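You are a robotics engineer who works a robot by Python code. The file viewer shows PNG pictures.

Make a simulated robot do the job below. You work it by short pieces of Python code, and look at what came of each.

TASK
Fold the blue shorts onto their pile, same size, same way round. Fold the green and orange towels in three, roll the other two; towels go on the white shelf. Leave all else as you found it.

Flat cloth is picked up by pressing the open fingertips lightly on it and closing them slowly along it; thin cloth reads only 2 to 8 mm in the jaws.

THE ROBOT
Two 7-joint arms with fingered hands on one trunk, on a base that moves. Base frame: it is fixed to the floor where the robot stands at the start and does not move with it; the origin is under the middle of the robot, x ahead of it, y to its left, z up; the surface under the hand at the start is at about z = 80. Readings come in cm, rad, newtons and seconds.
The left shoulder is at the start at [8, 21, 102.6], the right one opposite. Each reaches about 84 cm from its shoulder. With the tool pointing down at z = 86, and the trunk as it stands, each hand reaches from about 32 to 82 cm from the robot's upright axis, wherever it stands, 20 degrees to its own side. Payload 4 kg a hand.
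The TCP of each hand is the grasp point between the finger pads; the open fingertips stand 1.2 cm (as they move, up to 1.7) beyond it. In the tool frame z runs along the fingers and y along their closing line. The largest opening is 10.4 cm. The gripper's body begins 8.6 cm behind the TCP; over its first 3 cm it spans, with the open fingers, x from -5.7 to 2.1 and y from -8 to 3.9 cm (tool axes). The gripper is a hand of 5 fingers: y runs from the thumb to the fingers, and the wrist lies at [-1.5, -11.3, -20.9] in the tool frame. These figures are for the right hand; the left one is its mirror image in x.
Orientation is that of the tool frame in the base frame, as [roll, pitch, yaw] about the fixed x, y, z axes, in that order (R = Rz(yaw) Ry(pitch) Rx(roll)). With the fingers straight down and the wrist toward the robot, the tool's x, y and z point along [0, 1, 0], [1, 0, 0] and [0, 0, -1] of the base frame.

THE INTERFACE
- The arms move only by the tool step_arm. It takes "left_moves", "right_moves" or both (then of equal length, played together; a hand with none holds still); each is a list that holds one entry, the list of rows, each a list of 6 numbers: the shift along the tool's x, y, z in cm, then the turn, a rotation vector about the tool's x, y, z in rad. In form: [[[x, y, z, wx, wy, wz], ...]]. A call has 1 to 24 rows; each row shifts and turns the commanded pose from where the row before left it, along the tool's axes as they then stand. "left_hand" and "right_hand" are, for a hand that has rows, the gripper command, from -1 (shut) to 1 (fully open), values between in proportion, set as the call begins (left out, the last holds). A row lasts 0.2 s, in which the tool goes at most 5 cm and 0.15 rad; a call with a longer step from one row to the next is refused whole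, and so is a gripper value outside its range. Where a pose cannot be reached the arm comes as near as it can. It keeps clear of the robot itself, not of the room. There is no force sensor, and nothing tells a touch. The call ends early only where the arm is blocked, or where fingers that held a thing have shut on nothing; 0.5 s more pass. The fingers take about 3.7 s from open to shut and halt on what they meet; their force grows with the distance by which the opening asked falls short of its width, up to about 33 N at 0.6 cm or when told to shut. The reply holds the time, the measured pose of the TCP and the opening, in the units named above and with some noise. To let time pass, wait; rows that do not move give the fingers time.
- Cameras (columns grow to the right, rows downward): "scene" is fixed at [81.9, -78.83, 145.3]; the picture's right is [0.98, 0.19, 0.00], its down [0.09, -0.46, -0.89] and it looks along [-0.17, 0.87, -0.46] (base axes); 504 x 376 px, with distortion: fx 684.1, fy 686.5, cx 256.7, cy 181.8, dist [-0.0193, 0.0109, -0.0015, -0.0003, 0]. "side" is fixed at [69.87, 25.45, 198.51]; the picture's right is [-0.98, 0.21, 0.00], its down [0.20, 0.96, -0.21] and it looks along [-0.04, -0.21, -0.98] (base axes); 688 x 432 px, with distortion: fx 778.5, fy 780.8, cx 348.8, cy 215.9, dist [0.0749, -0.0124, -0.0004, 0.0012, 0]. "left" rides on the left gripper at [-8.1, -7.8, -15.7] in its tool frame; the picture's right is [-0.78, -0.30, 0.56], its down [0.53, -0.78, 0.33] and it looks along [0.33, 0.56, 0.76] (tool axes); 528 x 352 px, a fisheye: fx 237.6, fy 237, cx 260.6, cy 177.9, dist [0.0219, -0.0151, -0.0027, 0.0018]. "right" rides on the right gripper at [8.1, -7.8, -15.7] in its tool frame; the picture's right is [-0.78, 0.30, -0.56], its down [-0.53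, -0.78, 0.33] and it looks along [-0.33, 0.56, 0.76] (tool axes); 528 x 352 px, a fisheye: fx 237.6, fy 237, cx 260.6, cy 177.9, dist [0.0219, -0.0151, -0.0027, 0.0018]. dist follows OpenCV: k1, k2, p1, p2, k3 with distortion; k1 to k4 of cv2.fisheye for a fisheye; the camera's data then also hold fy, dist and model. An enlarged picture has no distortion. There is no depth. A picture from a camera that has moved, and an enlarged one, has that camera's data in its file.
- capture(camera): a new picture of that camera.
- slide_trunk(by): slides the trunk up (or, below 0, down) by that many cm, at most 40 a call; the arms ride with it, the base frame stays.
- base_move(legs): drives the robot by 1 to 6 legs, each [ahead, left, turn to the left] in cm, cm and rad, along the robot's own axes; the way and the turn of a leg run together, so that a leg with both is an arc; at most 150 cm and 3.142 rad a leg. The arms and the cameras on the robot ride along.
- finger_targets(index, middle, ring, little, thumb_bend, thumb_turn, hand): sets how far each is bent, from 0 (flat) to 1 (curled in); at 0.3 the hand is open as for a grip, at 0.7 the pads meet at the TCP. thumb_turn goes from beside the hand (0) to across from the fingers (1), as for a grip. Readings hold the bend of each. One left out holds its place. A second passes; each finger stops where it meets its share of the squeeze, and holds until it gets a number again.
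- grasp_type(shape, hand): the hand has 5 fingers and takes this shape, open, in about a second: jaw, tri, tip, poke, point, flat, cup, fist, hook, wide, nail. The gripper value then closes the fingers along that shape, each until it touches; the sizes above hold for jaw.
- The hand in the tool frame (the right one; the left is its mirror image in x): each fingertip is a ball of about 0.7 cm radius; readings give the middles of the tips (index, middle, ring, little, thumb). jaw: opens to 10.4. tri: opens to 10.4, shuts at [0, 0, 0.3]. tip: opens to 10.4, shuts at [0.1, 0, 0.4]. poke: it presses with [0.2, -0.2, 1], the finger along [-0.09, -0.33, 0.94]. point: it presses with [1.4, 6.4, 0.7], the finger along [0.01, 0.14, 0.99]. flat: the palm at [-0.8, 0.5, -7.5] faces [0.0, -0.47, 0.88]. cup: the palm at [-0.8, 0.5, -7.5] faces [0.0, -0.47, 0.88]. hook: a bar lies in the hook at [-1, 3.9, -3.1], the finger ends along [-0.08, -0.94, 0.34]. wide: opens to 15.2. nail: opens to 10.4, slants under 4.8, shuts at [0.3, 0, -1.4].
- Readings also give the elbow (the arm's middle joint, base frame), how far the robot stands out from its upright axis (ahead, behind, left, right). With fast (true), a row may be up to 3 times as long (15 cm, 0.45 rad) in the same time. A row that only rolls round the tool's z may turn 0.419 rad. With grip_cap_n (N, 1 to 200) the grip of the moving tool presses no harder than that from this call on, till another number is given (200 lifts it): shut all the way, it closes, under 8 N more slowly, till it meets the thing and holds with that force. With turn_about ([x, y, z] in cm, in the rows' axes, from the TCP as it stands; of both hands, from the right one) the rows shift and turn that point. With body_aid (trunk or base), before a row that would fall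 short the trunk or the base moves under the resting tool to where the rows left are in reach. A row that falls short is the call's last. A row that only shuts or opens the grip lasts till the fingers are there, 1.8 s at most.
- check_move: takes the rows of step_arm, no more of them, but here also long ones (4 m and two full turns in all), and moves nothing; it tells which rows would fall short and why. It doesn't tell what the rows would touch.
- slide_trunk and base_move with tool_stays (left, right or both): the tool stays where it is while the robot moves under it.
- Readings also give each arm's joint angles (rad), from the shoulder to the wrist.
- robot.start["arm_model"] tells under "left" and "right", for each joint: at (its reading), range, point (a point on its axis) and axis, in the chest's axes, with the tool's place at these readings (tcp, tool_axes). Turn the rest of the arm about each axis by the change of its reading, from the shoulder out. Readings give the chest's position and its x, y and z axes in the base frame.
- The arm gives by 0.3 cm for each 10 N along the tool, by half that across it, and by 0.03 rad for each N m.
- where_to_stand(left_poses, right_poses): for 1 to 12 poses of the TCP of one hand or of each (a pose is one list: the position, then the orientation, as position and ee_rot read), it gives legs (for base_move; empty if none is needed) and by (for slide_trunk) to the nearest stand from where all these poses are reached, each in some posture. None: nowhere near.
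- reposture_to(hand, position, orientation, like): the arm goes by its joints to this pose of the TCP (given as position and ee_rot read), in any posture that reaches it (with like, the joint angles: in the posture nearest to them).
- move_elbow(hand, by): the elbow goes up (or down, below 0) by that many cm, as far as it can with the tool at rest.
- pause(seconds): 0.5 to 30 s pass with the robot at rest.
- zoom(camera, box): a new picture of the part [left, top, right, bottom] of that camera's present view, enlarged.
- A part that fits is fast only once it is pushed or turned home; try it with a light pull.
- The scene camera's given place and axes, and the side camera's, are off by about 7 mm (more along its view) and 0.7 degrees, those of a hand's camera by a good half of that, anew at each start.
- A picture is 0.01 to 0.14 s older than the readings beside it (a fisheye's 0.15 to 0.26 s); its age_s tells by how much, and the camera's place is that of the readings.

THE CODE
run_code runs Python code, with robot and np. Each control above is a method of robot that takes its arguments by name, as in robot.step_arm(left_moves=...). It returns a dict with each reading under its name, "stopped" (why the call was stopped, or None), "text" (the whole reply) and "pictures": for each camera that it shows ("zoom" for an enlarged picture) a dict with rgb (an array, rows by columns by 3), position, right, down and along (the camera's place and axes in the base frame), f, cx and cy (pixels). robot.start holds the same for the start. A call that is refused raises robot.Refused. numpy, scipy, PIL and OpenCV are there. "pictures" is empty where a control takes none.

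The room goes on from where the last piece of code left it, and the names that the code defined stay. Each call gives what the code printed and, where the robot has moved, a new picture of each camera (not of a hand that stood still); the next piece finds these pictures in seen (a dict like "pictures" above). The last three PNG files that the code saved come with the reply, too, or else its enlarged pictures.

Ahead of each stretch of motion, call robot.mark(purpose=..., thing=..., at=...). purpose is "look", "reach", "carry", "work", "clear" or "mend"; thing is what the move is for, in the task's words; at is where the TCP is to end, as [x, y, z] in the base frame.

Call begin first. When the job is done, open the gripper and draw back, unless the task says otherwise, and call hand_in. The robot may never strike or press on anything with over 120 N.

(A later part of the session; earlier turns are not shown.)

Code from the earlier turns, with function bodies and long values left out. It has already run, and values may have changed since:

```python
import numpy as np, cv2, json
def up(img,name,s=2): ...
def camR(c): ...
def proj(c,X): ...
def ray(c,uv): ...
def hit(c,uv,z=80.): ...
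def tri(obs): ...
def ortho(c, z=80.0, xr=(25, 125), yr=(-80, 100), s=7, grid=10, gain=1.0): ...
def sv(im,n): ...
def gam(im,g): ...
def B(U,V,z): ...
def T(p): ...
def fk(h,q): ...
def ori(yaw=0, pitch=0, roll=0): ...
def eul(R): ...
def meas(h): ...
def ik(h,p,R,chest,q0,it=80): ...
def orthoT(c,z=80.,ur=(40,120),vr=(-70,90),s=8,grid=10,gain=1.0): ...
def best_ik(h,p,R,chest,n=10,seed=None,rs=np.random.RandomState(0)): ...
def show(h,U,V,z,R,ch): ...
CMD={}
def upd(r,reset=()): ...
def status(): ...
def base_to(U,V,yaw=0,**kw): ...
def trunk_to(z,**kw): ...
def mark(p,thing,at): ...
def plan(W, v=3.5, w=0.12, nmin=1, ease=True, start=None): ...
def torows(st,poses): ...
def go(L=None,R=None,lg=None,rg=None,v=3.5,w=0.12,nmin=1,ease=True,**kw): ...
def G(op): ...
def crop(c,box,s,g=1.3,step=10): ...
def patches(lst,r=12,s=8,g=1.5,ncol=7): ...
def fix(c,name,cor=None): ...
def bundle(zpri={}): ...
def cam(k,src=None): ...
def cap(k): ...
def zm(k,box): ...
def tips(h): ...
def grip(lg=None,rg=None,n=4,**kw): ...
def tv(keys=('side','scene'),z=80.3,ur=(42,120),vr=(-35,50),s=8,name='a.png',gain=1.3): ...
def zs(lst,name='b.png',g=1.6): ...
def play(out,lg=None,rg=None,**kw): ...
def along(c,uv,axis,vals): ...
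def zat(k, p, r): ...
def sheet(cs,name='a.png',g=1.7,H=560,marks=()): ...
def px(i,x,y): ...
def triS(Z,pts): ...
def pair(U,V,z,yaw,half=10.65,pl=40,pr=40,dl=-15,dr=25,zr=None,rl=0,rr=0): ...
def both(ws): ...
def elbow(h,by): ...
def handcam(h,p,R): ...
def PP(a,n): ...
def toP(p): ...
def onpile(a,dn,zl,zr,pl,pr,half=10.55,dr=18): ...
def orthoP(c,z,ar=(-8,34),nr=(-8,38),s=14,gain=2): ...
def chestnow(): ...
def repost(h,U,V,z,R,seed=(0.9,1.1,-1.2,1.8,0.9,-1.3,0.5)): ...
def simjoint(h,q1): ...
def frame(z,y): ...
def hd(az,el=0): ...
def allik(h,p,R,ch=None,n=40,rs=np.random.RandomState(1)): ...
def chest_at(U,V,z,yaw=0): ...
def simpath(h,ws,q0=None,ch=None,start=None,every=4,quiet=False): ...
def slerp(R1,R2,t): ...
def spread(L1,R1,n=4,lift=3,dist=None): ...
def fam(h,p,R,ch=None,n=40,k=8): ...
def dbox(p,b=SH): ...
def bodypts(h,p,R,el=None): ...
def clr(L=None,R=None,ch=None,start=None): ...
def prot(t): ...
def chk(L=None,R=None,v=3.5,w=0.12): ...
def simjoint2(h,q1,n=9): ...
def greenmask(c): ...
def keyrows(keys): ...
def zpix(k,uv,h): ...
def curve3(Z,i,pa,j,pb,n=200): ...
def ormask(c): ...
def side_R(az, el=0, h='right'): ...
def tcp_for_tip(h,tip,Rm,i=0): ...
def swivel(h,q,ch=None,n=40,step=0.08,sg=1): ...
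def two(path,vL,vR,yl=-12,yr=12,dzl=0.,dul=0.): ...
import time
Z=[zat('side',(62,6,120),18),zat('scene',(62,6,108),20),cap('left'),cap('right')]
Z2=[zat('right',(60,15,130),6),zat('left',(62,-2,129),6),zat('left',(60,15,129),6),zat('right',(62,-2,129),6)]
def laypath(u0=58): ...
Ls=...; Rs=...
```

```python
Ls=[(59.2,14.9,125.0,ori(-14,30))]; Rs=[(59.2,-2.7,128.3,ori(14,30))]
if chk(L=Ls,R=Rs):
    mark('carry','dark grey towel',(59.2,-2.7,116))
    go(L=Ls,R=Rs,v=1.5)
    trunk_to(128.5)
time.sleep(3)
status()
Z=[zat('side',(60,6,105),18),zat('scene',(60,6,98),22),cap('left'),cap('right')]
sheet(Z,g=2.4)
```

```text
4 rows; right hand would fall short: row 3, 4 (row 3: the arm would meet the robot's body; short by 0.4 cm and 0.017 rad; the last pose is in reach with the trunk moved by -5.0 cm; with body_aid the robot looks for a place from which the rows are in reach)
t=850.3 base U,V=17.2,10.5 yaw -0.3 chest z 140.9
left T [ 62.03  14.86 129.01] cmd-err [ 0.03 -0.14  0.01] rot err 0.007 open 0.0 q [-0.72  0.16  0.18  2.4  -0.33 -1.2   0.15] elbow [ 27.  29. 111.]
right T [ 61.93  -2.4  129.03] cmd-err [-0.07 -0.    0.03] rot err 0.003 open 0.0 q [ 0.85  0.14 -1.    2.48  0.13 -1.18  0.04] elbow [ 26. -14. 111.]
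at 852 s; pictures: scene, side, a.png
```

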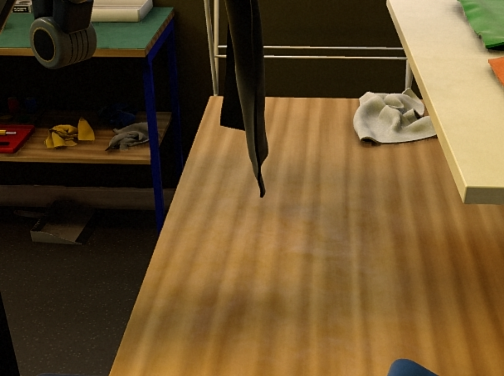

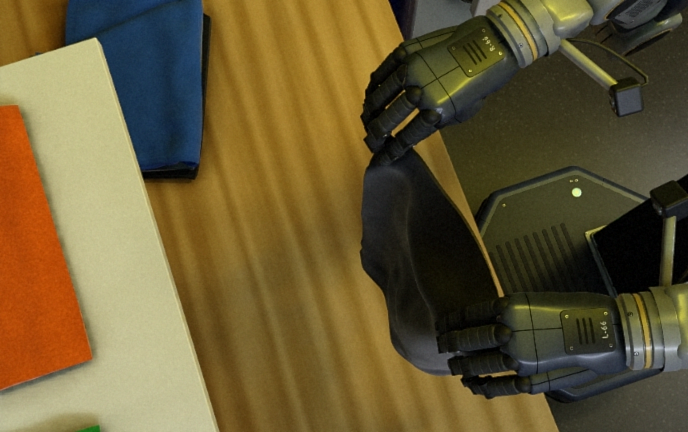

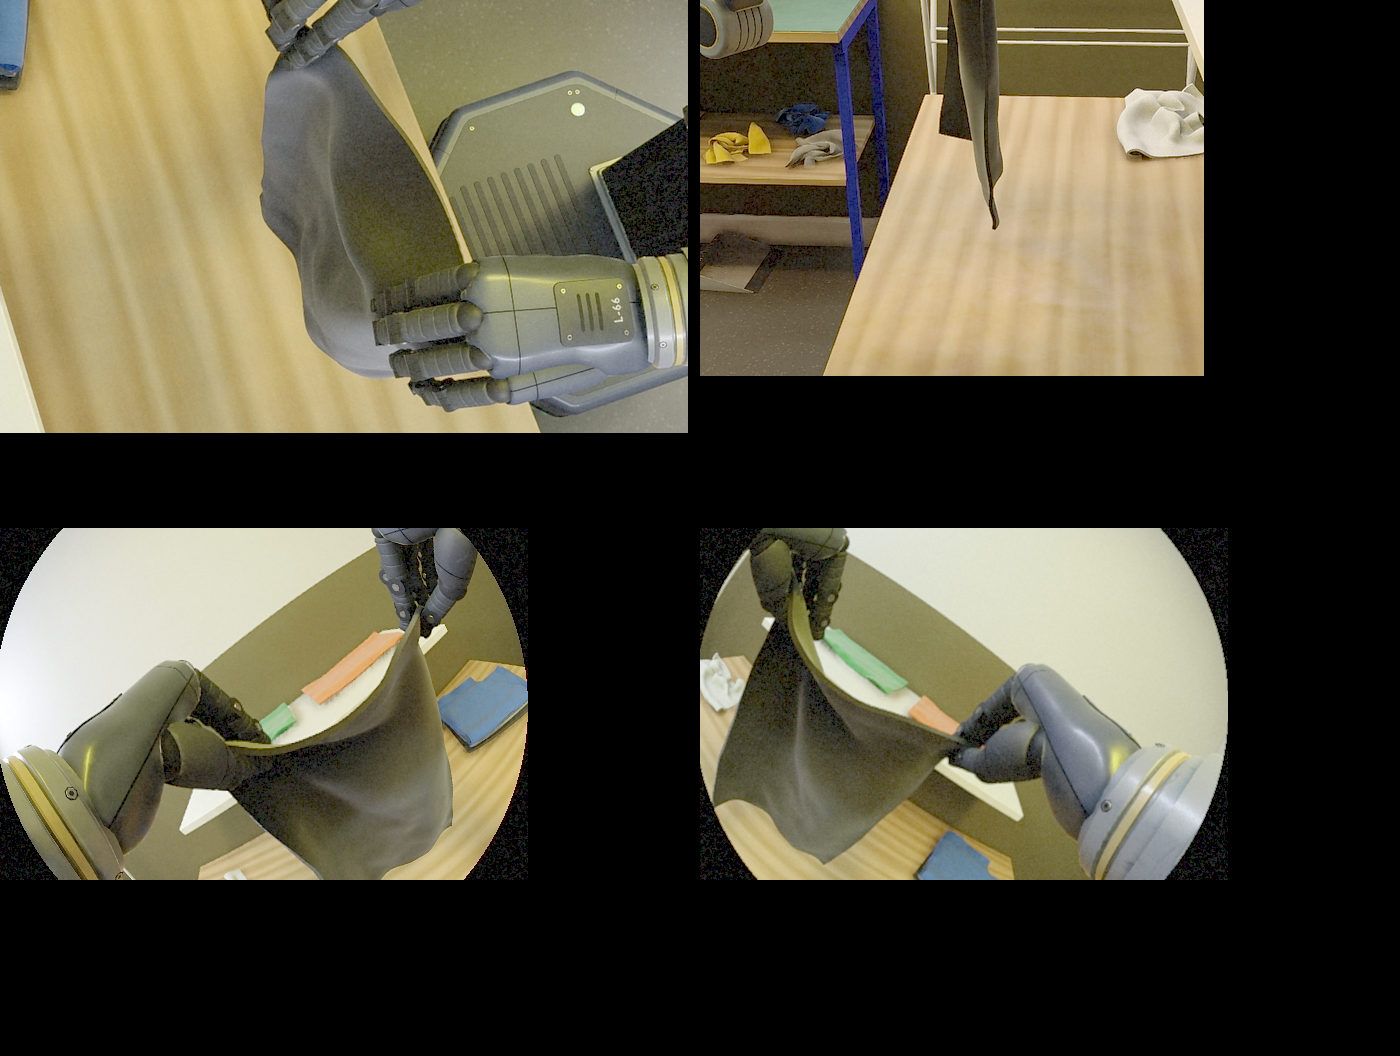

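```python
Ls=[(57,14.9,114.2,ori(-14,32))]; Rs=[(57,-2.7,117.5,ori(14,32))]
simpath('left',Ls,every=9); simpath('right',Rs,every=9)
if chk(L=Ls,R=Rs):
    mark('carry','dark grey towel',Rs[0][:3])
    go(L=Ls,R=Rs,v=2.2)
    time.sleep(3)
    status()
    Z=[zat('side',(57,6,105),18),zat('scene',(58,6,98),22),cap('left'),cap('right')]
    sheet(Z,g=2.4)
```

```text
[ 62.  15. 128.] [-0.72  0.09  0.18  2.4  -0.33 -1.15  0.19] e0.0 elbow [ 26.  30. 111.]
  [ 57.  15. 114.] [-0.77 -0.35  0.07  2.28 -0.56 -0.86  0.59] e0.0 elbow [ 17.  39. 113.]
  [ 62.  -2. 128.] [ 0.87  0.05 -1.    2.48  0.13 -1.15 -0.03] e0.0 elbow [ 24. -13. 111.]
  [ 57.  -3. 118.] [ 0.76 -0.58 -0.65  2.44  0.32 -0.93 -0.68] e0.0 elbow [ 12.   0. 117.]
6 rows; every row is in reach
t=855.3 base U,V=17.2,10.5 yaw -0.3 chest z 141.0
left T [ 57.04  14.72 114.27] cmd-err [ 0.04 -0.18  0.07] rot err 0.005 open 0.0 q [-0.84 -0.34  0.1   2.28 -0.59 -0.88  0.63] elbow [ 17.  40. 113.]
right T [ 56.98  -2.86 117.56] cmd-err [-0.02 -0.16  0.06] rot err 0.002 open 0.0 q [ 0.57 -0.51 -0.51  2.45  0.31 -0.9  -0.56] elbow [ 11.  -3. 116.]
at 856 s; pictures: scene, right, left, side, a.png
```

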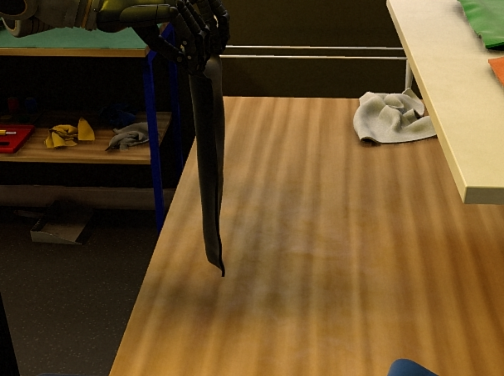

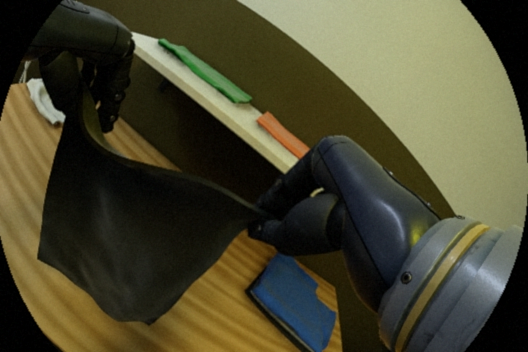

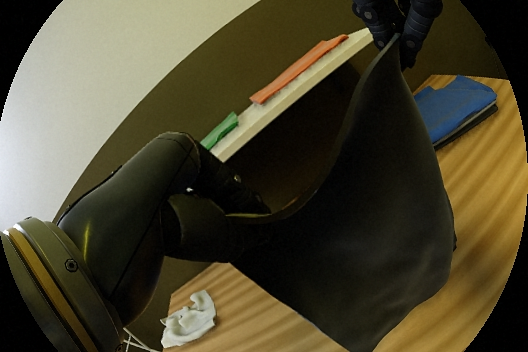

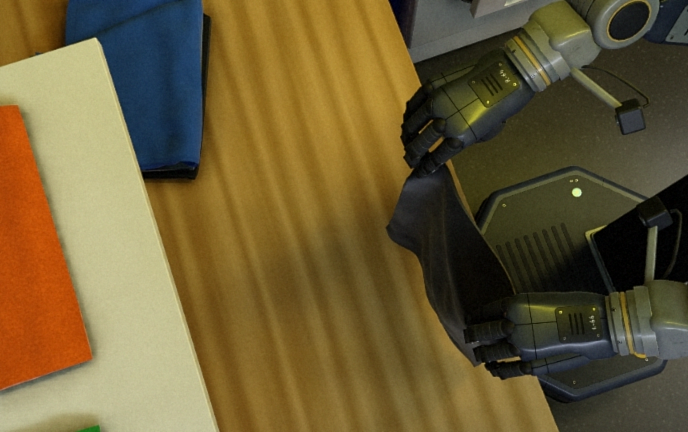

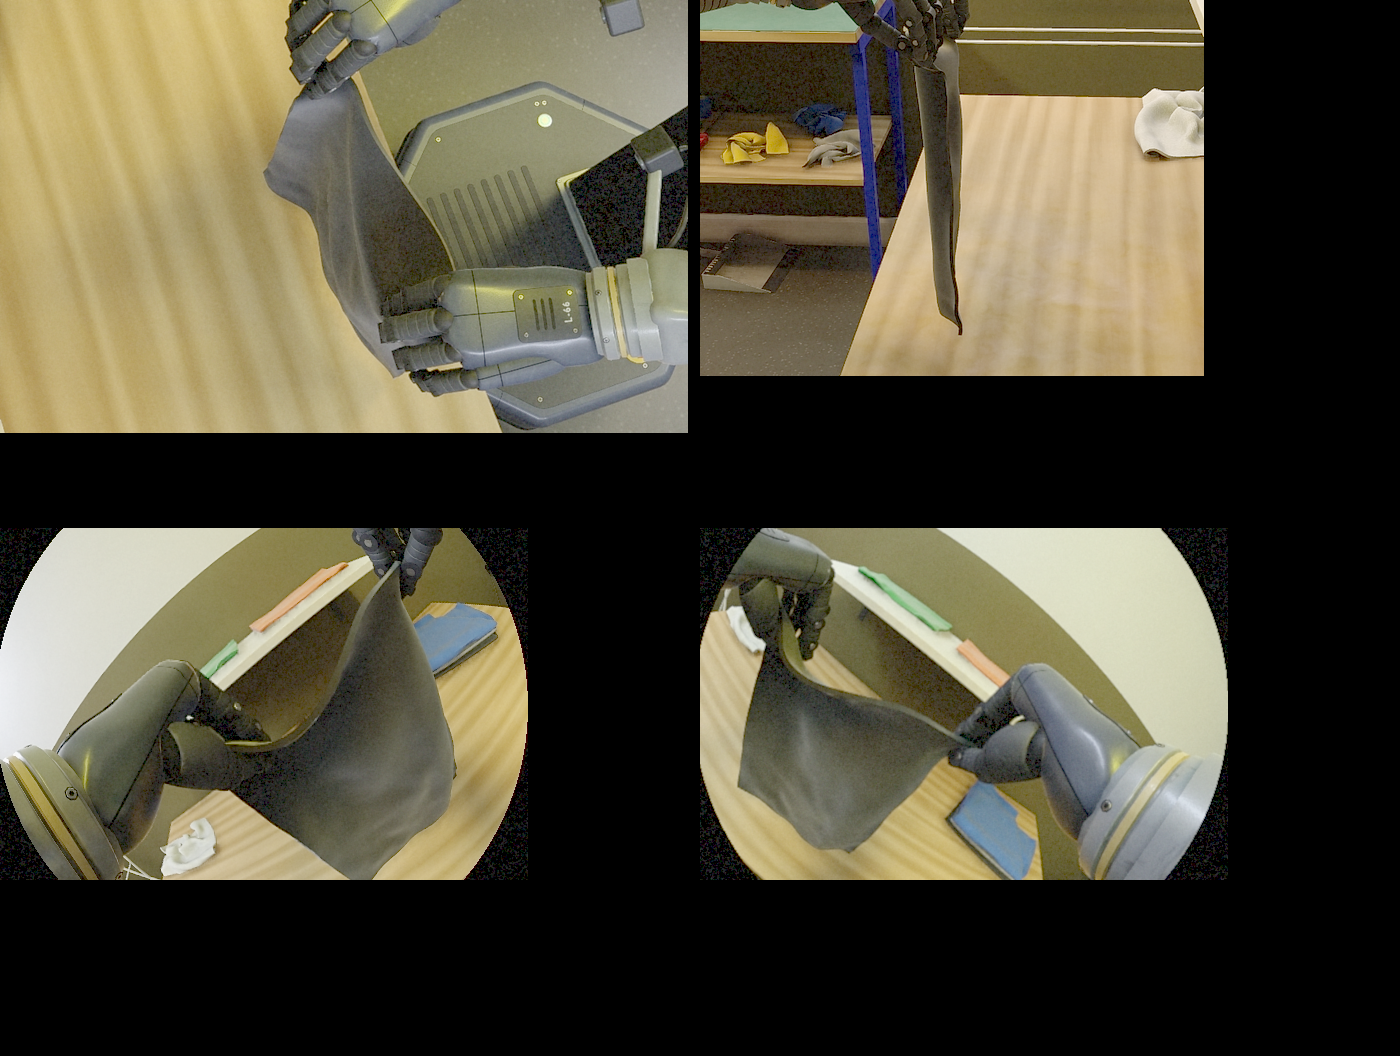

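```python
print('BR',triS(Z,{0:(264,170),1:(961,334),3:(851,852)}))
print('BL',triS(Z,{0:(393,376),3:(738,787)}))
def lp(K): return [(u+du,14.9,z+dz,ori(-14,p)) for u,z,p,du,dz in K],[(u,-2.7,z,ori(14,p)) for u,z,p,du,dz in K]
K1=[(58.5,114.6,30,0,-3.3),(62,112.0,28,-0.2,-3.3),(67,108.3,26,-0.6,-3.2),(73,103,26,-1.0,-3.1)]
Ls,Rs=lp(K1); simpath('left',Ls,every=9); simpath('right',Rs,every=9); chk(L=Ls,R=Rs)
```

```text
BR (array([59.8, -3.5, 84.2]), [0.1, 0.04, 0.11])
BL (array([54.4, 19.7, 82.9]), [0.05, 0.05])
  [ 58.  15. 113.] [-0.83 -0.34  0.14  2.23 -0.55 -0.84  0.62] e0.0 elbow [ 17.  40. 113.]
  [ 72.  15. 100.] [-0.74  0.07  0.43  1.53 -0.16 -0.5   0.14] e0.0 elbow [ 25.  30. 111.]
  [ 58.  -3. 116.] [ 0.58 -0.5  -0.53  2.39  0.29 -0.87 -0.55] e0.0 elbow [ 11.  -3. 115.]
  [ 73.  -3. 103.] [ 0.63  0.08 -0.76  1.64  0.24 -0.61 -0.2 ] e0.0 elbow [ 25. -13. 111.]
8 rows; every row is in reach
at 856 s; pictures: scene, side
```

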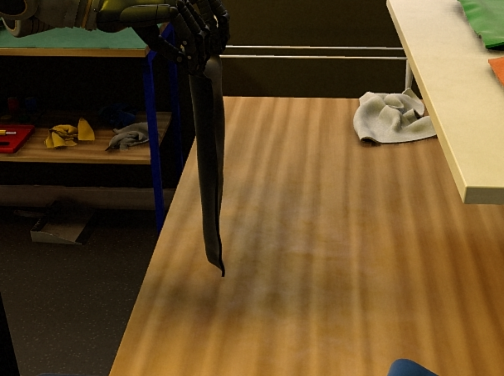

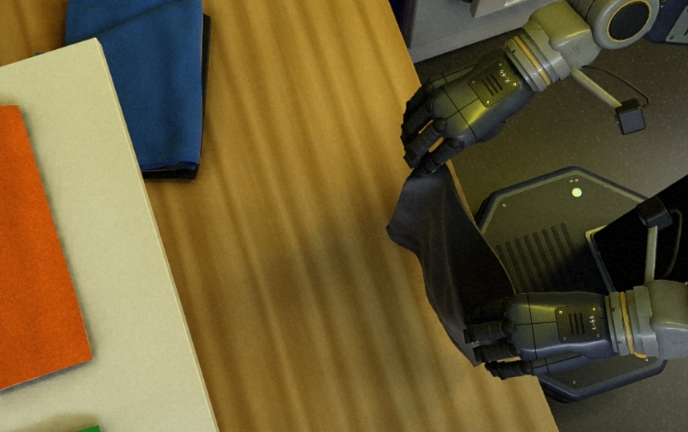

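```python
K1=[(58,114.4,30,0,-3.0),(62,112.2,28,-0.2,-2.8),(67,109.3,26,-0.6,-2.7),(74,103,26,-1.0,-2.6)]
Ls,Rs=lp(K1)
if chk(L=Ls,R=Rs):
    mark('work','dark grey towel',Rs[-1][:3])
    go(L=Ls,R=Rs,v=1.8)
    time.sleep(1.5)
    status()
    Z=[zat('side',(64,7,85),20),zat('scene',(66,6,90),22),cap('left'),cap('right')]
    sheet(Z,g=2.4)
```

```text
9 rows; every row is in reach
t=860.0 base U,V=17.2,10.5 yaw -0.3 chest z 141.0
left T [ 73.1   14.72 100.44] cmd-err [ 0.1  -0.18  0.04] rot err 0.007 open 0.0 q [-0.68  0.1   0.38  1.52 -0.15 -0.52  0.12] elbow [ 26.  30. 111.]
right T [ 73.96  -2.88 103.15] cmd-err [-0.04 -0.18  0.15] rot err 0.008 open 0.0 q [ 0.57  0.1  -0.69  1.62  0.27 -0.61 -0.22] elbow [ 26. -13. 111.]
at 861 s; pictures: scene, right, left, side, a.png
```

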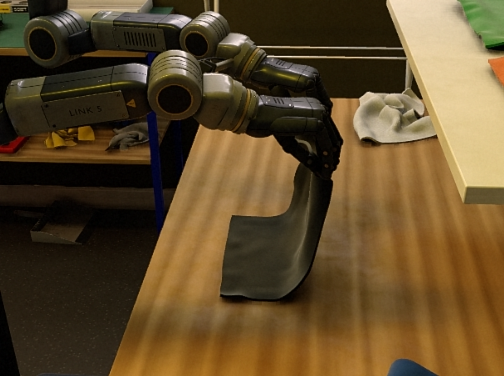

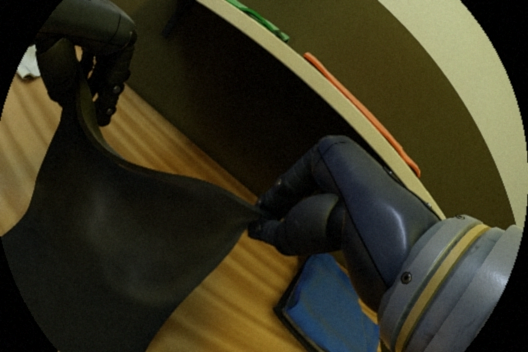

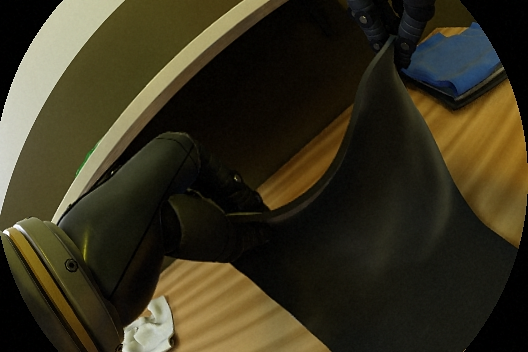

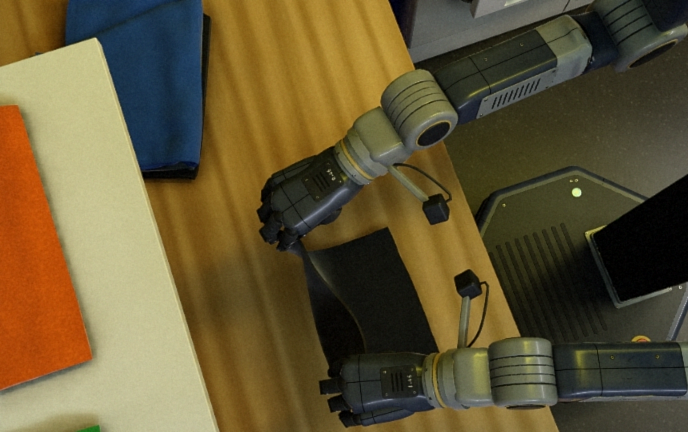

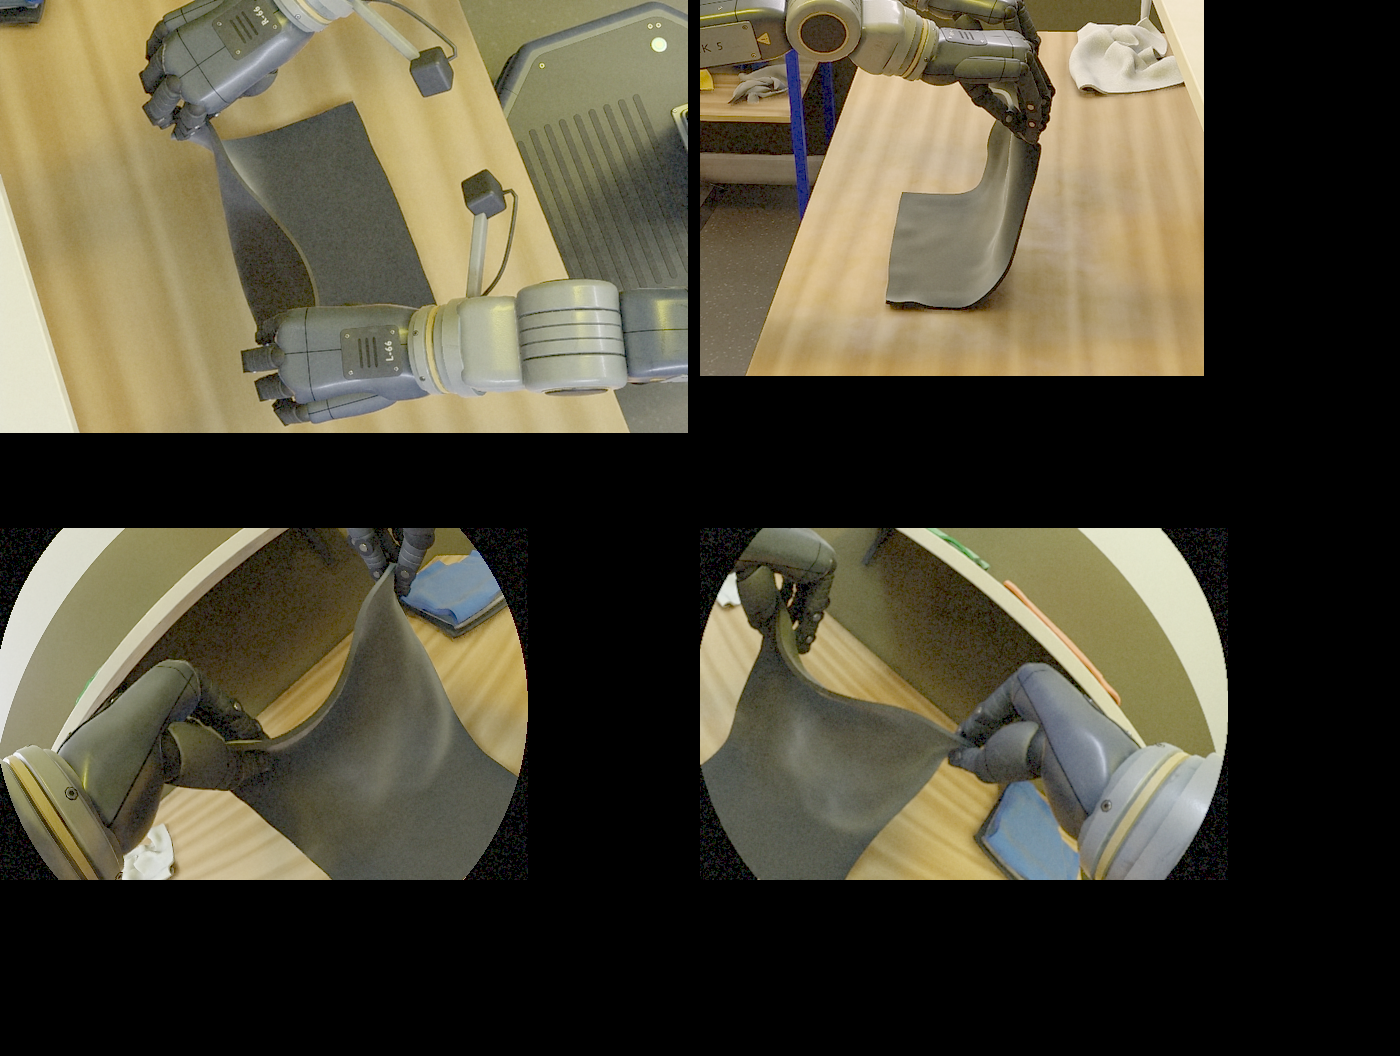

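```python
for nm,i,uv in (('BR',0,(354,102)),('BR',1,(887,301)),('BL',1,(902,193)),('edge',0,(436,303))): print(nm,T(hit(Z[i],px(i,*uv),80.5)))
for cz,bu in ((126,17.2),(128,23)):
    ch=chest_at(bu,10.5,cz,-0.3)
    K2=[(80,97,28,-1.0,-2.6),(85,91,34,-0.4,-2.6),(86,87.5,44,1.0,-2.4),(84.5,85.3,52,2.2,-1.7)]
    Ls,Rs=lp(K2); print(cz,bu); simpath('left',Ls,ch=ch,every=3); simpath('right',Rs,ch=ch,every=3); clr(L=Ls,R=Rs,ch=ch)
```

```text
BR [59.12 -3.91 80.5 ]
BR [59.23 -3.44 80.5 ]
BL [58.13 20.37 80.5 ]
edge [58.24 16.2  80.5 ]
126 17.2
  [74. 15. 99.] [-0.63  0.3   0.38  1.8  -0.09 -0.97 -0.03] e0.0 elbow [31. 26. 97.]
  [81. 15. 92.] [-0.55  0.37  0.39  1.41  0.   -0.59 -0.15] e0.0 elbow [33. 26. 97.]
  [87. 15. 85.] [-0.12  0.46 -0.2   0.86  0.43  0.09 -0.33] e0.0 elbow [37. 30. 98.]
  [87. 15. 84.] [-0.04  0.49 -0.42  0.66  0.41  0.43 -0.17] e0.0 elbow [38. 31. 99.]
  [ 75.  -3. 102.] [ 0.48  0.4  -0.67  1.85  0.22 -1.04  0.07] e0.0 elbow [ 34. -17.  98.]
  [82. -3. 95.] [ 0.44  0.44 -0.68  1.48  0.25 -0.65  0.03] e0.0 elbow [ 35. -17.  98.]
  [86. -3. 88.] [ 0.44  0.46 -0.8   1.05  0.37  0.01 -0.04] e0.0 elbow [ 36. -17.  98.]
  [84. -3. 85.] [ 0.48  0.42 -0.9   0.92  0.36  0.34 -0.01] e0.0 elbow [ 34. -18.  98.]
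left shelf clr [12.4 12.2 12.2 13.1 14.7 16.8 19.2 20.9 21.6] min 12.2 | table clr min 2.0
right shelf clr [10.   9.7  9.6 10.3 12.  14.3 17.  19.2 20.4] min 9.6 | table clr min 3.7
128 23
  [74. 15. 99.] [-0.72  0.08  0.35  1.95 -0.16 -0.93  0.13] e0.0 elbow [31. 30. 98.]
  [81. 15. 92.] [-0.65  0.16  0.39  1.58 -0.08 -0.56  0.02] e0.0 elbow [33. 29. 98.]
  [87. 15. 85.] [-0.28  0.26  0.03  1.05  0.12  0.09 -0.12] e0.0 elbow [37. 29. 99.]
  [87. 15. 84.] [-0.23  0.28 -0.05  0.85  0.09  0.43 -0.06] e0.0 elbow [37. 30. 99.]
  [ 75.  -3. 102.] [ 0.55  0.14 -0.69  2.03  0.17 -1.03 -0.06] e0.0 elbow [ 33. -13.  98.]
  [82. -3. 95.] [ 0.53  0.2  -0.69  1.66  0.23 -0.65 -0.1 ] e0.0 elbow [ 34. -14.  98.]
  [86. -3. 88.] [ 0.74  0.29 -1.07  1.22  0.56  0.03 -0.29] e0.0 elbow [ 36. -18.  99.]
  [84. -3. 85.] [ 0.88  0.32 -1.36  1.07  0.54  0.4  -0.18] e0.0 elbow [ 35. -19.  99.]
left shelf clr [12.4 12.2 12.2 13.1 14.7 16.8 19.2 20.9 21.6] min 12.2 | table clr min 2.0
right shelf clr [10.   9.7  9.6 10.3 12.  14.3 17.  19.2 20.4] min 9.6 | table clr min 3.7
at 861 s; pictures: none, as the robot has not moved
```

```python
mark('work','dark grey towel',(83,-2.7,85.2))
trunk_to(128,tool_stays='both')
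base_to(24,13,tool_stays='both')
status()
K2=[(79.5,97.5,28,-1.0,-2.6),(84,91.5,34,-0.4,-2.6),(85,87.6,44,1.0,-2.4),(83.2,85.2,52,2.0,-1.8)]
Ls,Rs=lp(K2)
if chk(L=Ls,R=Rs) and clr(L=Ls,R=Rs)>2:
    go(L=Ls,R=Rs,v=2.0)
    time.sleep(1.5)
status()
Z=[zat('side',(76,7,82),20),zat('scene',(80,4,83),13),cap('left'),cap('right')]
sheet(Z,g=2.4)
```

```text
t=865.6 base U,V=24.2,12.8 yaw -0.0 chest z 128.0
left T [ 72.96  14.71 100.47] cmd-err [0. 0. 0.] rot err 0.000 open 0.0 q [-0.84  0.09  0.34  2.   -0.29 -1.01  0.25] elbow [32. 33. 98.]
right T [ 73.96  -2.84 103.16] cmd-err [0. 0. 0.] rot err 0.000 open 0.0 q [ 0.68  0.08 -0.67  2.13  0.28 -1.11 -0.2 ] elbow [ 32. -10.  98.]
9 rows; every row is in reach
left shelf clr [12.3 12.2 12.1 13.1 14.7 16.9 19.3 21.2 22.1] min 12.1 | table clr min 1.8
right shelf clr [10.   9.6  9.6 10.3 12.  14.4 17.2 19.6 20.9] min 9.6 | table clr min 3.6
t=869.5 base U,V=24.2,12.8 yaw -0.0 chest z 128.0
left T [85.23 14.94 83.35] cmd-err [ 0.03  0.04 -0.05] rot err 0.003 open 0.0 q [-0.94  0.3   0.89  0.91 -0.4   0.44  0.13] elbow [35. 27. 99.]
right T [83.23 -2.7  85.12] cmd-err [ 0.03  0.   -0.08] rot err 0.006 open 0.0 q [ 0.6   0.06 -0.6   1.15  2.54 -0.44 -2.55] elbow [32. -9. 98.]
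at 870 s; pictures: scene, right, left, side, a.png
```

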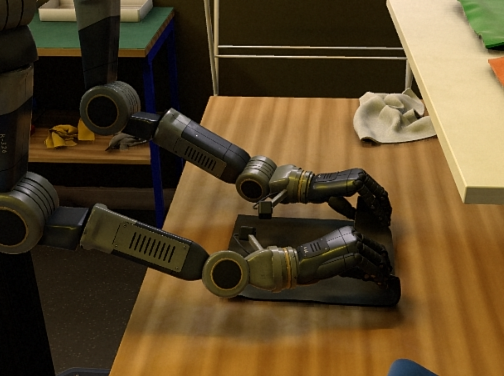

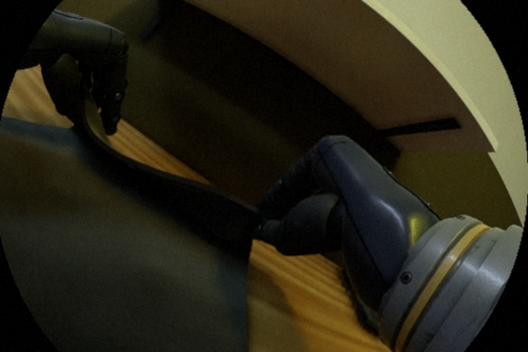

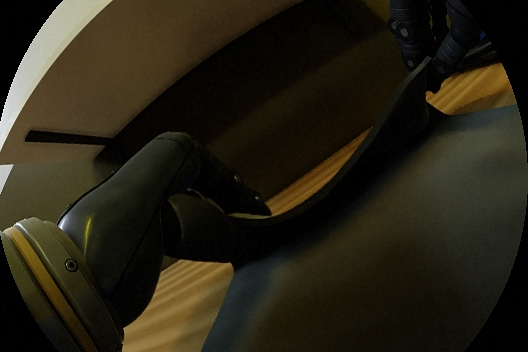

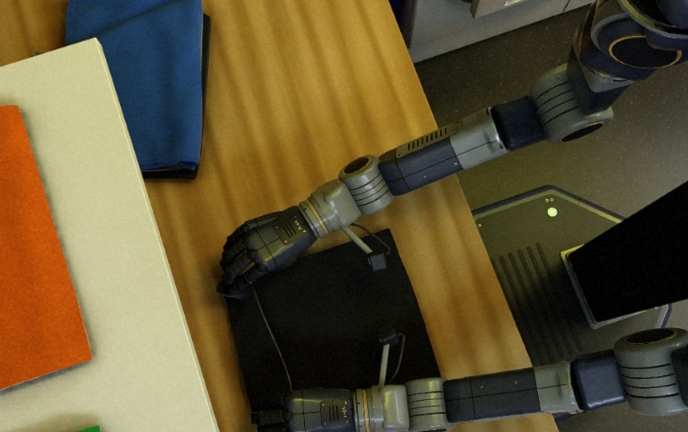

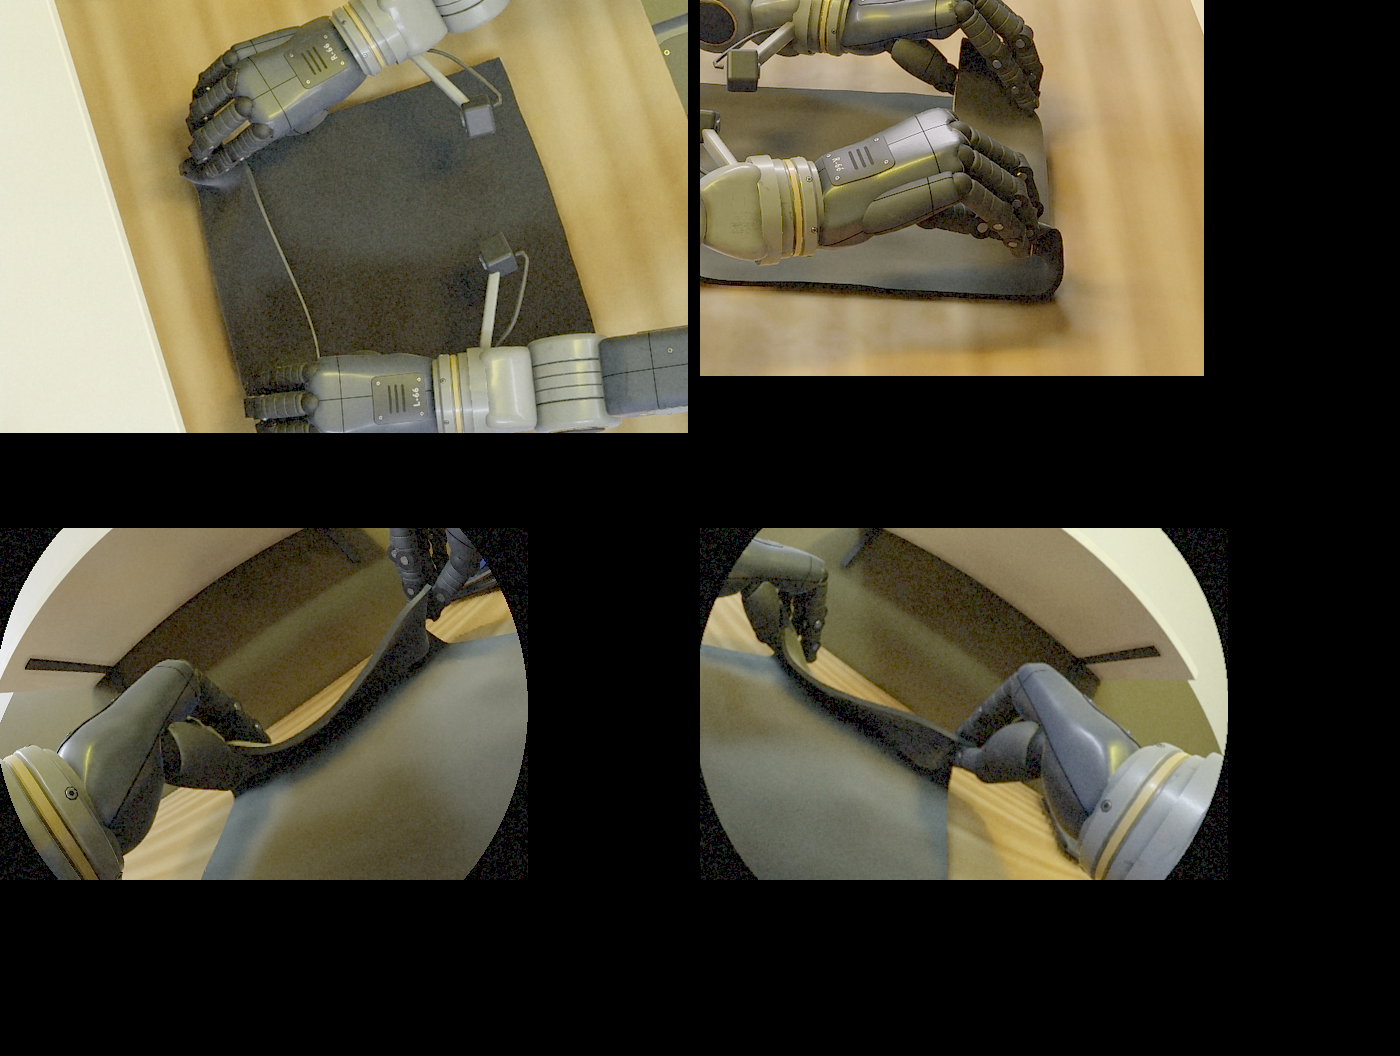

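```python
for uv in ((184,175),(200,205),(216,280),(235,360),(246,400)): print('apex',T(hit(Z[0],uv,81.7)))
print(curve3(Z,0,[(250,178),(265,215),(283,255),(300,295),(313,330),(319,355)],2,[(235,744),(270,748),(300,738),(330,715),(355,680),(380,648),(405,615),(428,588)]))
print('near',T(hit(Z[0],(499,58),80.5)),T(hit(Z[0],(594,333),80.5)))
Z2=[zat('scene',(84,-3,83),6),zat('scene',(84,17,84),7),zat('left',(84,0,83),6),zat('right',(84,15,83),7)]
sheet(Z2,g=2.8)
```

```text
apex [86.6  -2.68 81.7 ]
apex [86.08  0.06 81.7 ]
apex [86.6   6.19 81.7 ]
apex [87.   12.63 81.7 ]
apex [87.09 15.83 81.7 ]
[[81.3 -0.1 85.8  0. ]
 [81.1  3.  85.1  0. ]
 [80.7  6.3 84.4  0. ]
 [80.5  9.6 83.5  0. ]
 [80.3 12.5 83.7  0. ]
 [80.4 14.5 84.9  0. ]]
near [59.1  -3.79 80.5 ] [59.35 19.8  80.5 ]
at 870 s; pictures: a.png
```

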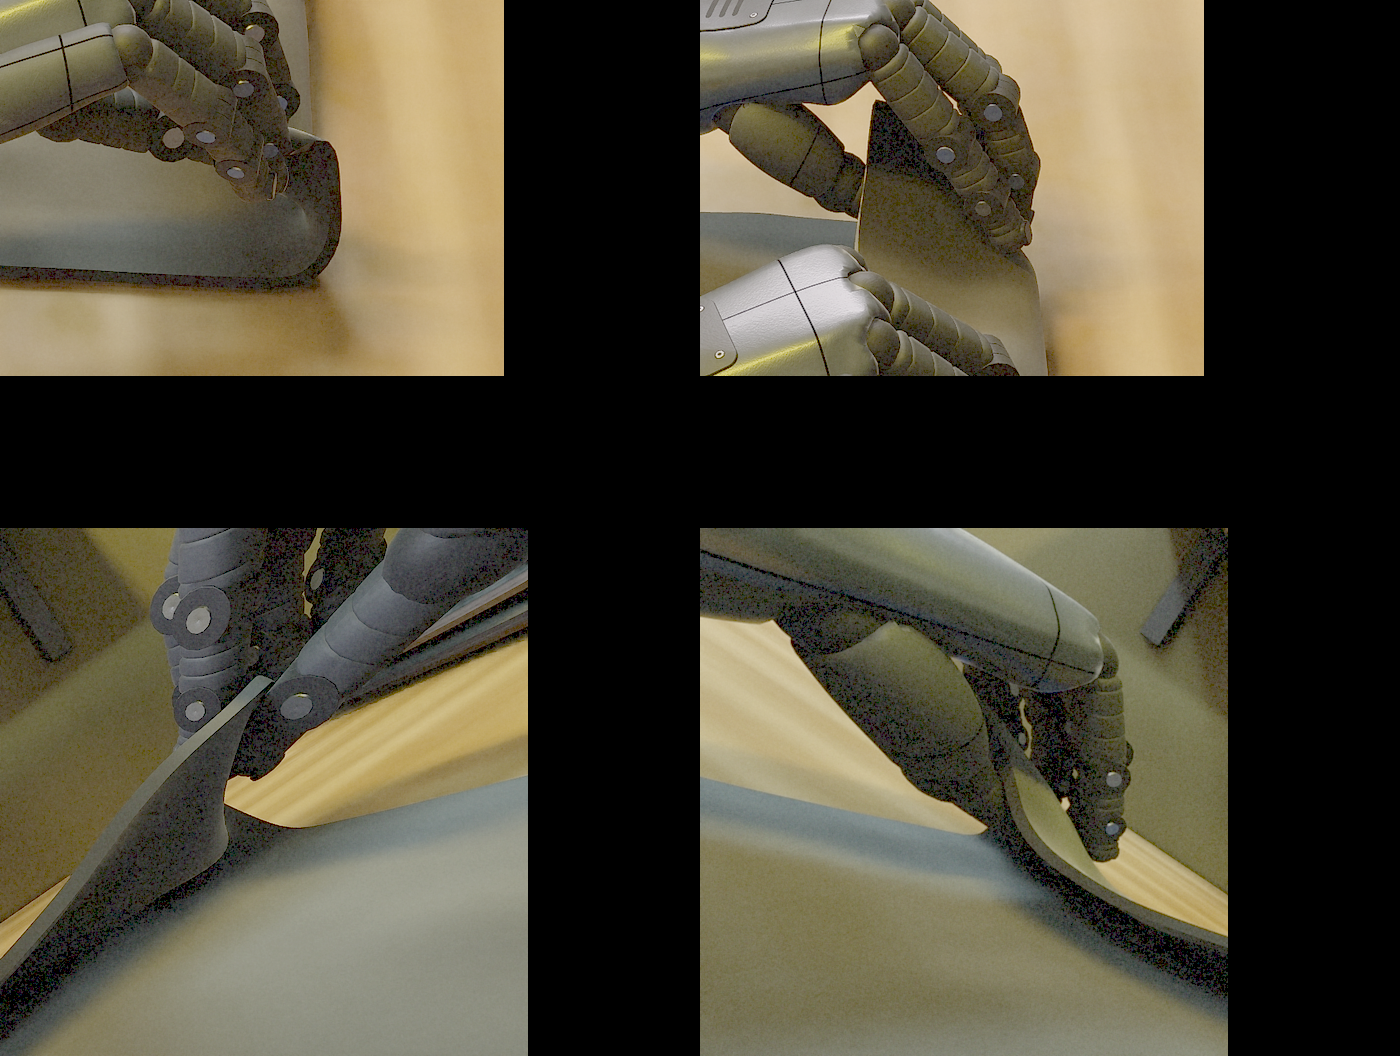

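```python
def o2(p,h,yw=6,rl=8): s=1 if h=='right' else -1; return ori(s*yw,p,s*rl)
Ls=[(84.4,15.0,84.2,ori(-14,52)),(79.5,16.0,86.5,ori(-14,50)),(78,16.2,89.5,o2(34,'left',10,4)),(82,15.8,89,o2(6,'left'))]
Rs=[(82.6,-2.8,85.6,ori(14,52)),(79,-3.2,87.5,ori(14,48)),(78,-1.5,90,o2(32,'right',10,4)),(82,0.6,89,o2(6,'right'))]
simpath('right',Rs,every=3); simpath('left',Ls,every=3)
print(clr(L=Ls,R=Rs)); chk(L=Ls,R=Rs)
```

```text
[82. -3. 86.] [ 0.65  0.01 -0.6   1.23  2.35 -0.42 -2.4 ] e0.0 elbow [31. -9. 98.]
  [78. -2. 90.] [ 0.63 -0.13 -0.54  1.63  0.85 -0.36 -0.91] e0.0 elbow [27. -6. 98.]
  [79. -0. 90.] [ 0.66  0.11 -0.8   1.67  0.15 -0.76  0.04] e0.0 elbow [ 33. -11.  98.]
  [82.  1. 89.] [ 0.49  0.44 -0.81  1.47  0.25 -1.02  0.3 ] e0.0 elbow [ 42. -15. 100.]
  [84. 15. 84.] [-1.04  0.25  0.94  1.   -0.33  0.39  0.11] e0.0 elbow [34. 27. 99.]
  [78. 16. 89.] [-1.78  0.47  1.91  1.49 -1.98  0.27  1.51] e0.0 elbow [ 27.  20. 102.]
  [79. 16. 89.] [-1.22  1.24  2.16  1.59 -2.84  0.68  1.48] e2.9 elbow [ 40.   6. 119.]
  [82. 16. 89.] [-0.59  1.82  2.55  1.53 -2.84  0.49  0.73] e20.3 elbow [ 55.  17. 137.]
left shelf clr [21.4 21.1 20.4 19.  17.9 17.3 16.5 15.  13.5 12.7] min 12.7 | table clr min 2.9
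right shelf clr [20.6 20.4 19.6 18.3 17.3 16.7 16.  14.6 13.3 12.7] min 12.7 | table clr min 4.2
12.730328461618296
10 rows; left hand would fall short: row 9, 10 (row 9: joint 1 at its end (1 is at the shoulder); short by 0.9 cm and 0.07 rad; another posture of the arm reaches the last pose; with body_aid the robot looks for a place from which the rows are in reach)
at 870 s; pictures: scene, side
```

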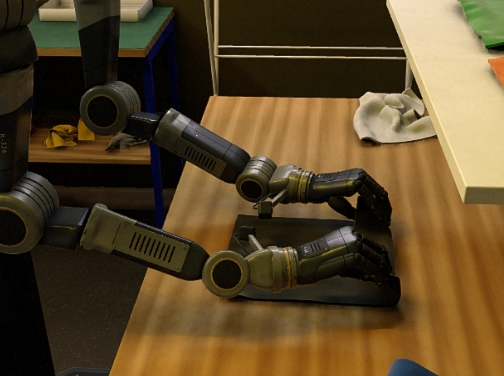

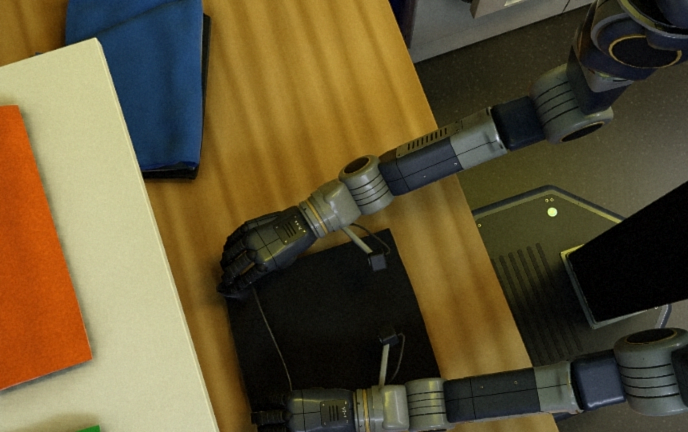

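```python
for y1,y2 in ((-20,-22),(-24,-26),(-8,-2),(-4,4)):
    Ls=[(84.4,15.0,84.2,ori(-14,52)),(79.5,16.0,86.5,ori(y1,48)),(78,16.2,89.5,ori(y2,30)),(82,15.8,89,o2(6,'left'))]
    print(y1,y2); simpath('left',Ls,every=3); chk(L=Ls,R=Rs)
```

```text
-20 -22
  [84. 15. 84.] [-1.02  0.25  0.92  1.   -0.35  0.4   0.13] e0.0 elbow [34. 27. 99.]
  [79. 16. 88.] [-1.62 -0.07  1.24  1.48  0.02 -0.1   0.05] e0.0 elbow [30. 36. 98.]
  [78. 16. 89.] [-1.44  0.33  1.4   1.6   0.13 -0.68 -0.47] e0.0 elbow [ 31.  24. 100.]
  [81. 16. 89.] [-1.14  0.7   1.33  1.44 -0.28 -0.91 -0.37] e0.0 elbow [ 38.  16. 105.]
  [82. 16. 89.] [-1.09  0.75  1.32  1.38 -0.35 -0.92 -0.34] e0.0 elbow [ 40.  15. 106.]
11 rows; every row is in reach
-24 -26
  [84. 15. 84.] [-1.01  0.24  0.91  1.   -0.36  0.39  0.14] e0.0 elbow [34. 28. 99.]
  [78. 16. 88.] [-1.1  -0.01  0.84  1.48 -2.21  0.22  2.2 ] e0.0 elbow [30. 34. 98.]
  [78. 16. 89.] [-1.13  0.19  0.97  1.6  -2.84  0.7   2.82] e3.2 elbow [33. 29. 98.]
  [81. 16. 89.] [-0.8   0.4   0.67  1.49 -2.84  0.99  2.98] e10.8 elbow [ 38.  25. 100.]
  [82. 16. 89.] [-0.75  0.44  0.62  1.46 -2.84  1.02  2.98] e11.6 elbow [ 40.  25. 100.]
11 rows; every row is in reach
-8 -2
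  [84. 15. 84.] [-1.06  0.25  0.95  1.   -0.31  0.39  0.09] e0.0 elbow [34. 27. 99.]
  [78. 16. 88.] [-1.82  0.46  1.82  1.48  0.07 -0.05 -0.52] e0.0 elbow [ 27.  21. 101.]
  [79. 16. 89.] [-1.48  0.83  1.77  1.58 -0.21 -0.53 -0.66] e0.0 elbow [ 32.  11. 108.]
  [82. 16. 89.] [-1.12  1.    1.65  1.38 -0.46 -0.82 -0.65] e0.0 elbow [ 42.  10. 112.]
10 rows; every row is in reach
-4 4
  [84. 15. 84.] [-1.05  0.26  0.96  1.   -0.32  0.4   0.08] e0.0 elbow [34. 27. 99.]
  [79. 16. 88.] [-1.79  0.54  1.84  1.43  0.08  0.06 -0.6 ] e0.0 elbow [ 27.  19. 102.]
  [78. 16. 89.] [-1.52  0.95  1.91  1.57 -0.17 -0.33 -0.81] e0.0 elbow [ 32.   9. 111.]
  [81. 16. 89.] [-1.16  1.12  1.82  1.44 -0.45 -0.71 -0.84] e0.0 elbow [ 41.   8. 115.]
  [82. 16. 89.] [-1.09  1.15  1.81  1.38 -0.51 -0.75 -0.83] e0.0 elbow [ 43.   8. 116.]
11 rows; every row is in reach
at 870 s; pictures: scene, side
```

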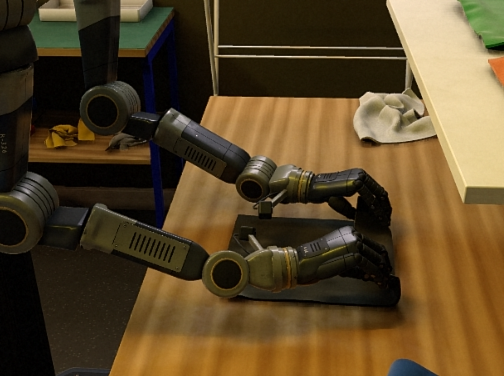

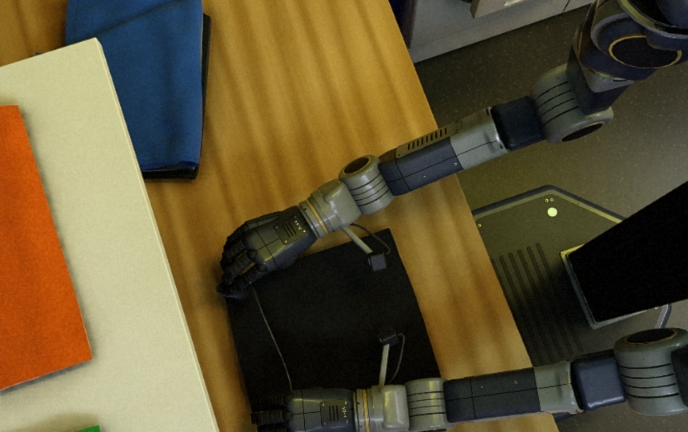

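```python
Ls=[(84.4,15.0,84.2,ori(-15,52)),(79.5,16.0,86.5,ori(-20,48)),(78,16.2,89.5,ori(-21,30)),(82,15.8,89,o2(6,'left'))]
if chk(L=Ls,R=Rs):
    mark('work','dark grey towel',(82,0.6,89))
    grip(lg=G(3.2),rg=G(3.2),n=3)
    go(L=Ls,R=Rs,v=2.2,w=0.11,lg=G(6),rg=G(6))
    time.sleep(1)
status()
Z=[zat('side',(76,7,82),20),zat('scene',(82,4,83),13),cap('left'),cap('right')]
sheet(Z,g=2.4)
```

```text
11 rows; every row is in reach
t=874.7 base U,V=24.2,12.8 yaw -0.0 chest z 128.0
left T [81.95 15.78 88.97] cmd-err [-0.05 -0.02 -0.03] rot err 0.002 open 5.91 q [-1.1   0.74  1.3   1.4  -0.35 -0.93 -0.33] elbow [ 39.  15. 105.]
right T [82.01  0.59 88.98] cmd-err [ 0.01 -0.01 -0.02] rot err 0.004 open 5.85 q [ 0.41  0.4  -0.68  1.48  0.22 -1.03  0.25] elbow [ 41. -14. 100.]
at 875 s; pictures: scene, right, left, side, a.png
```

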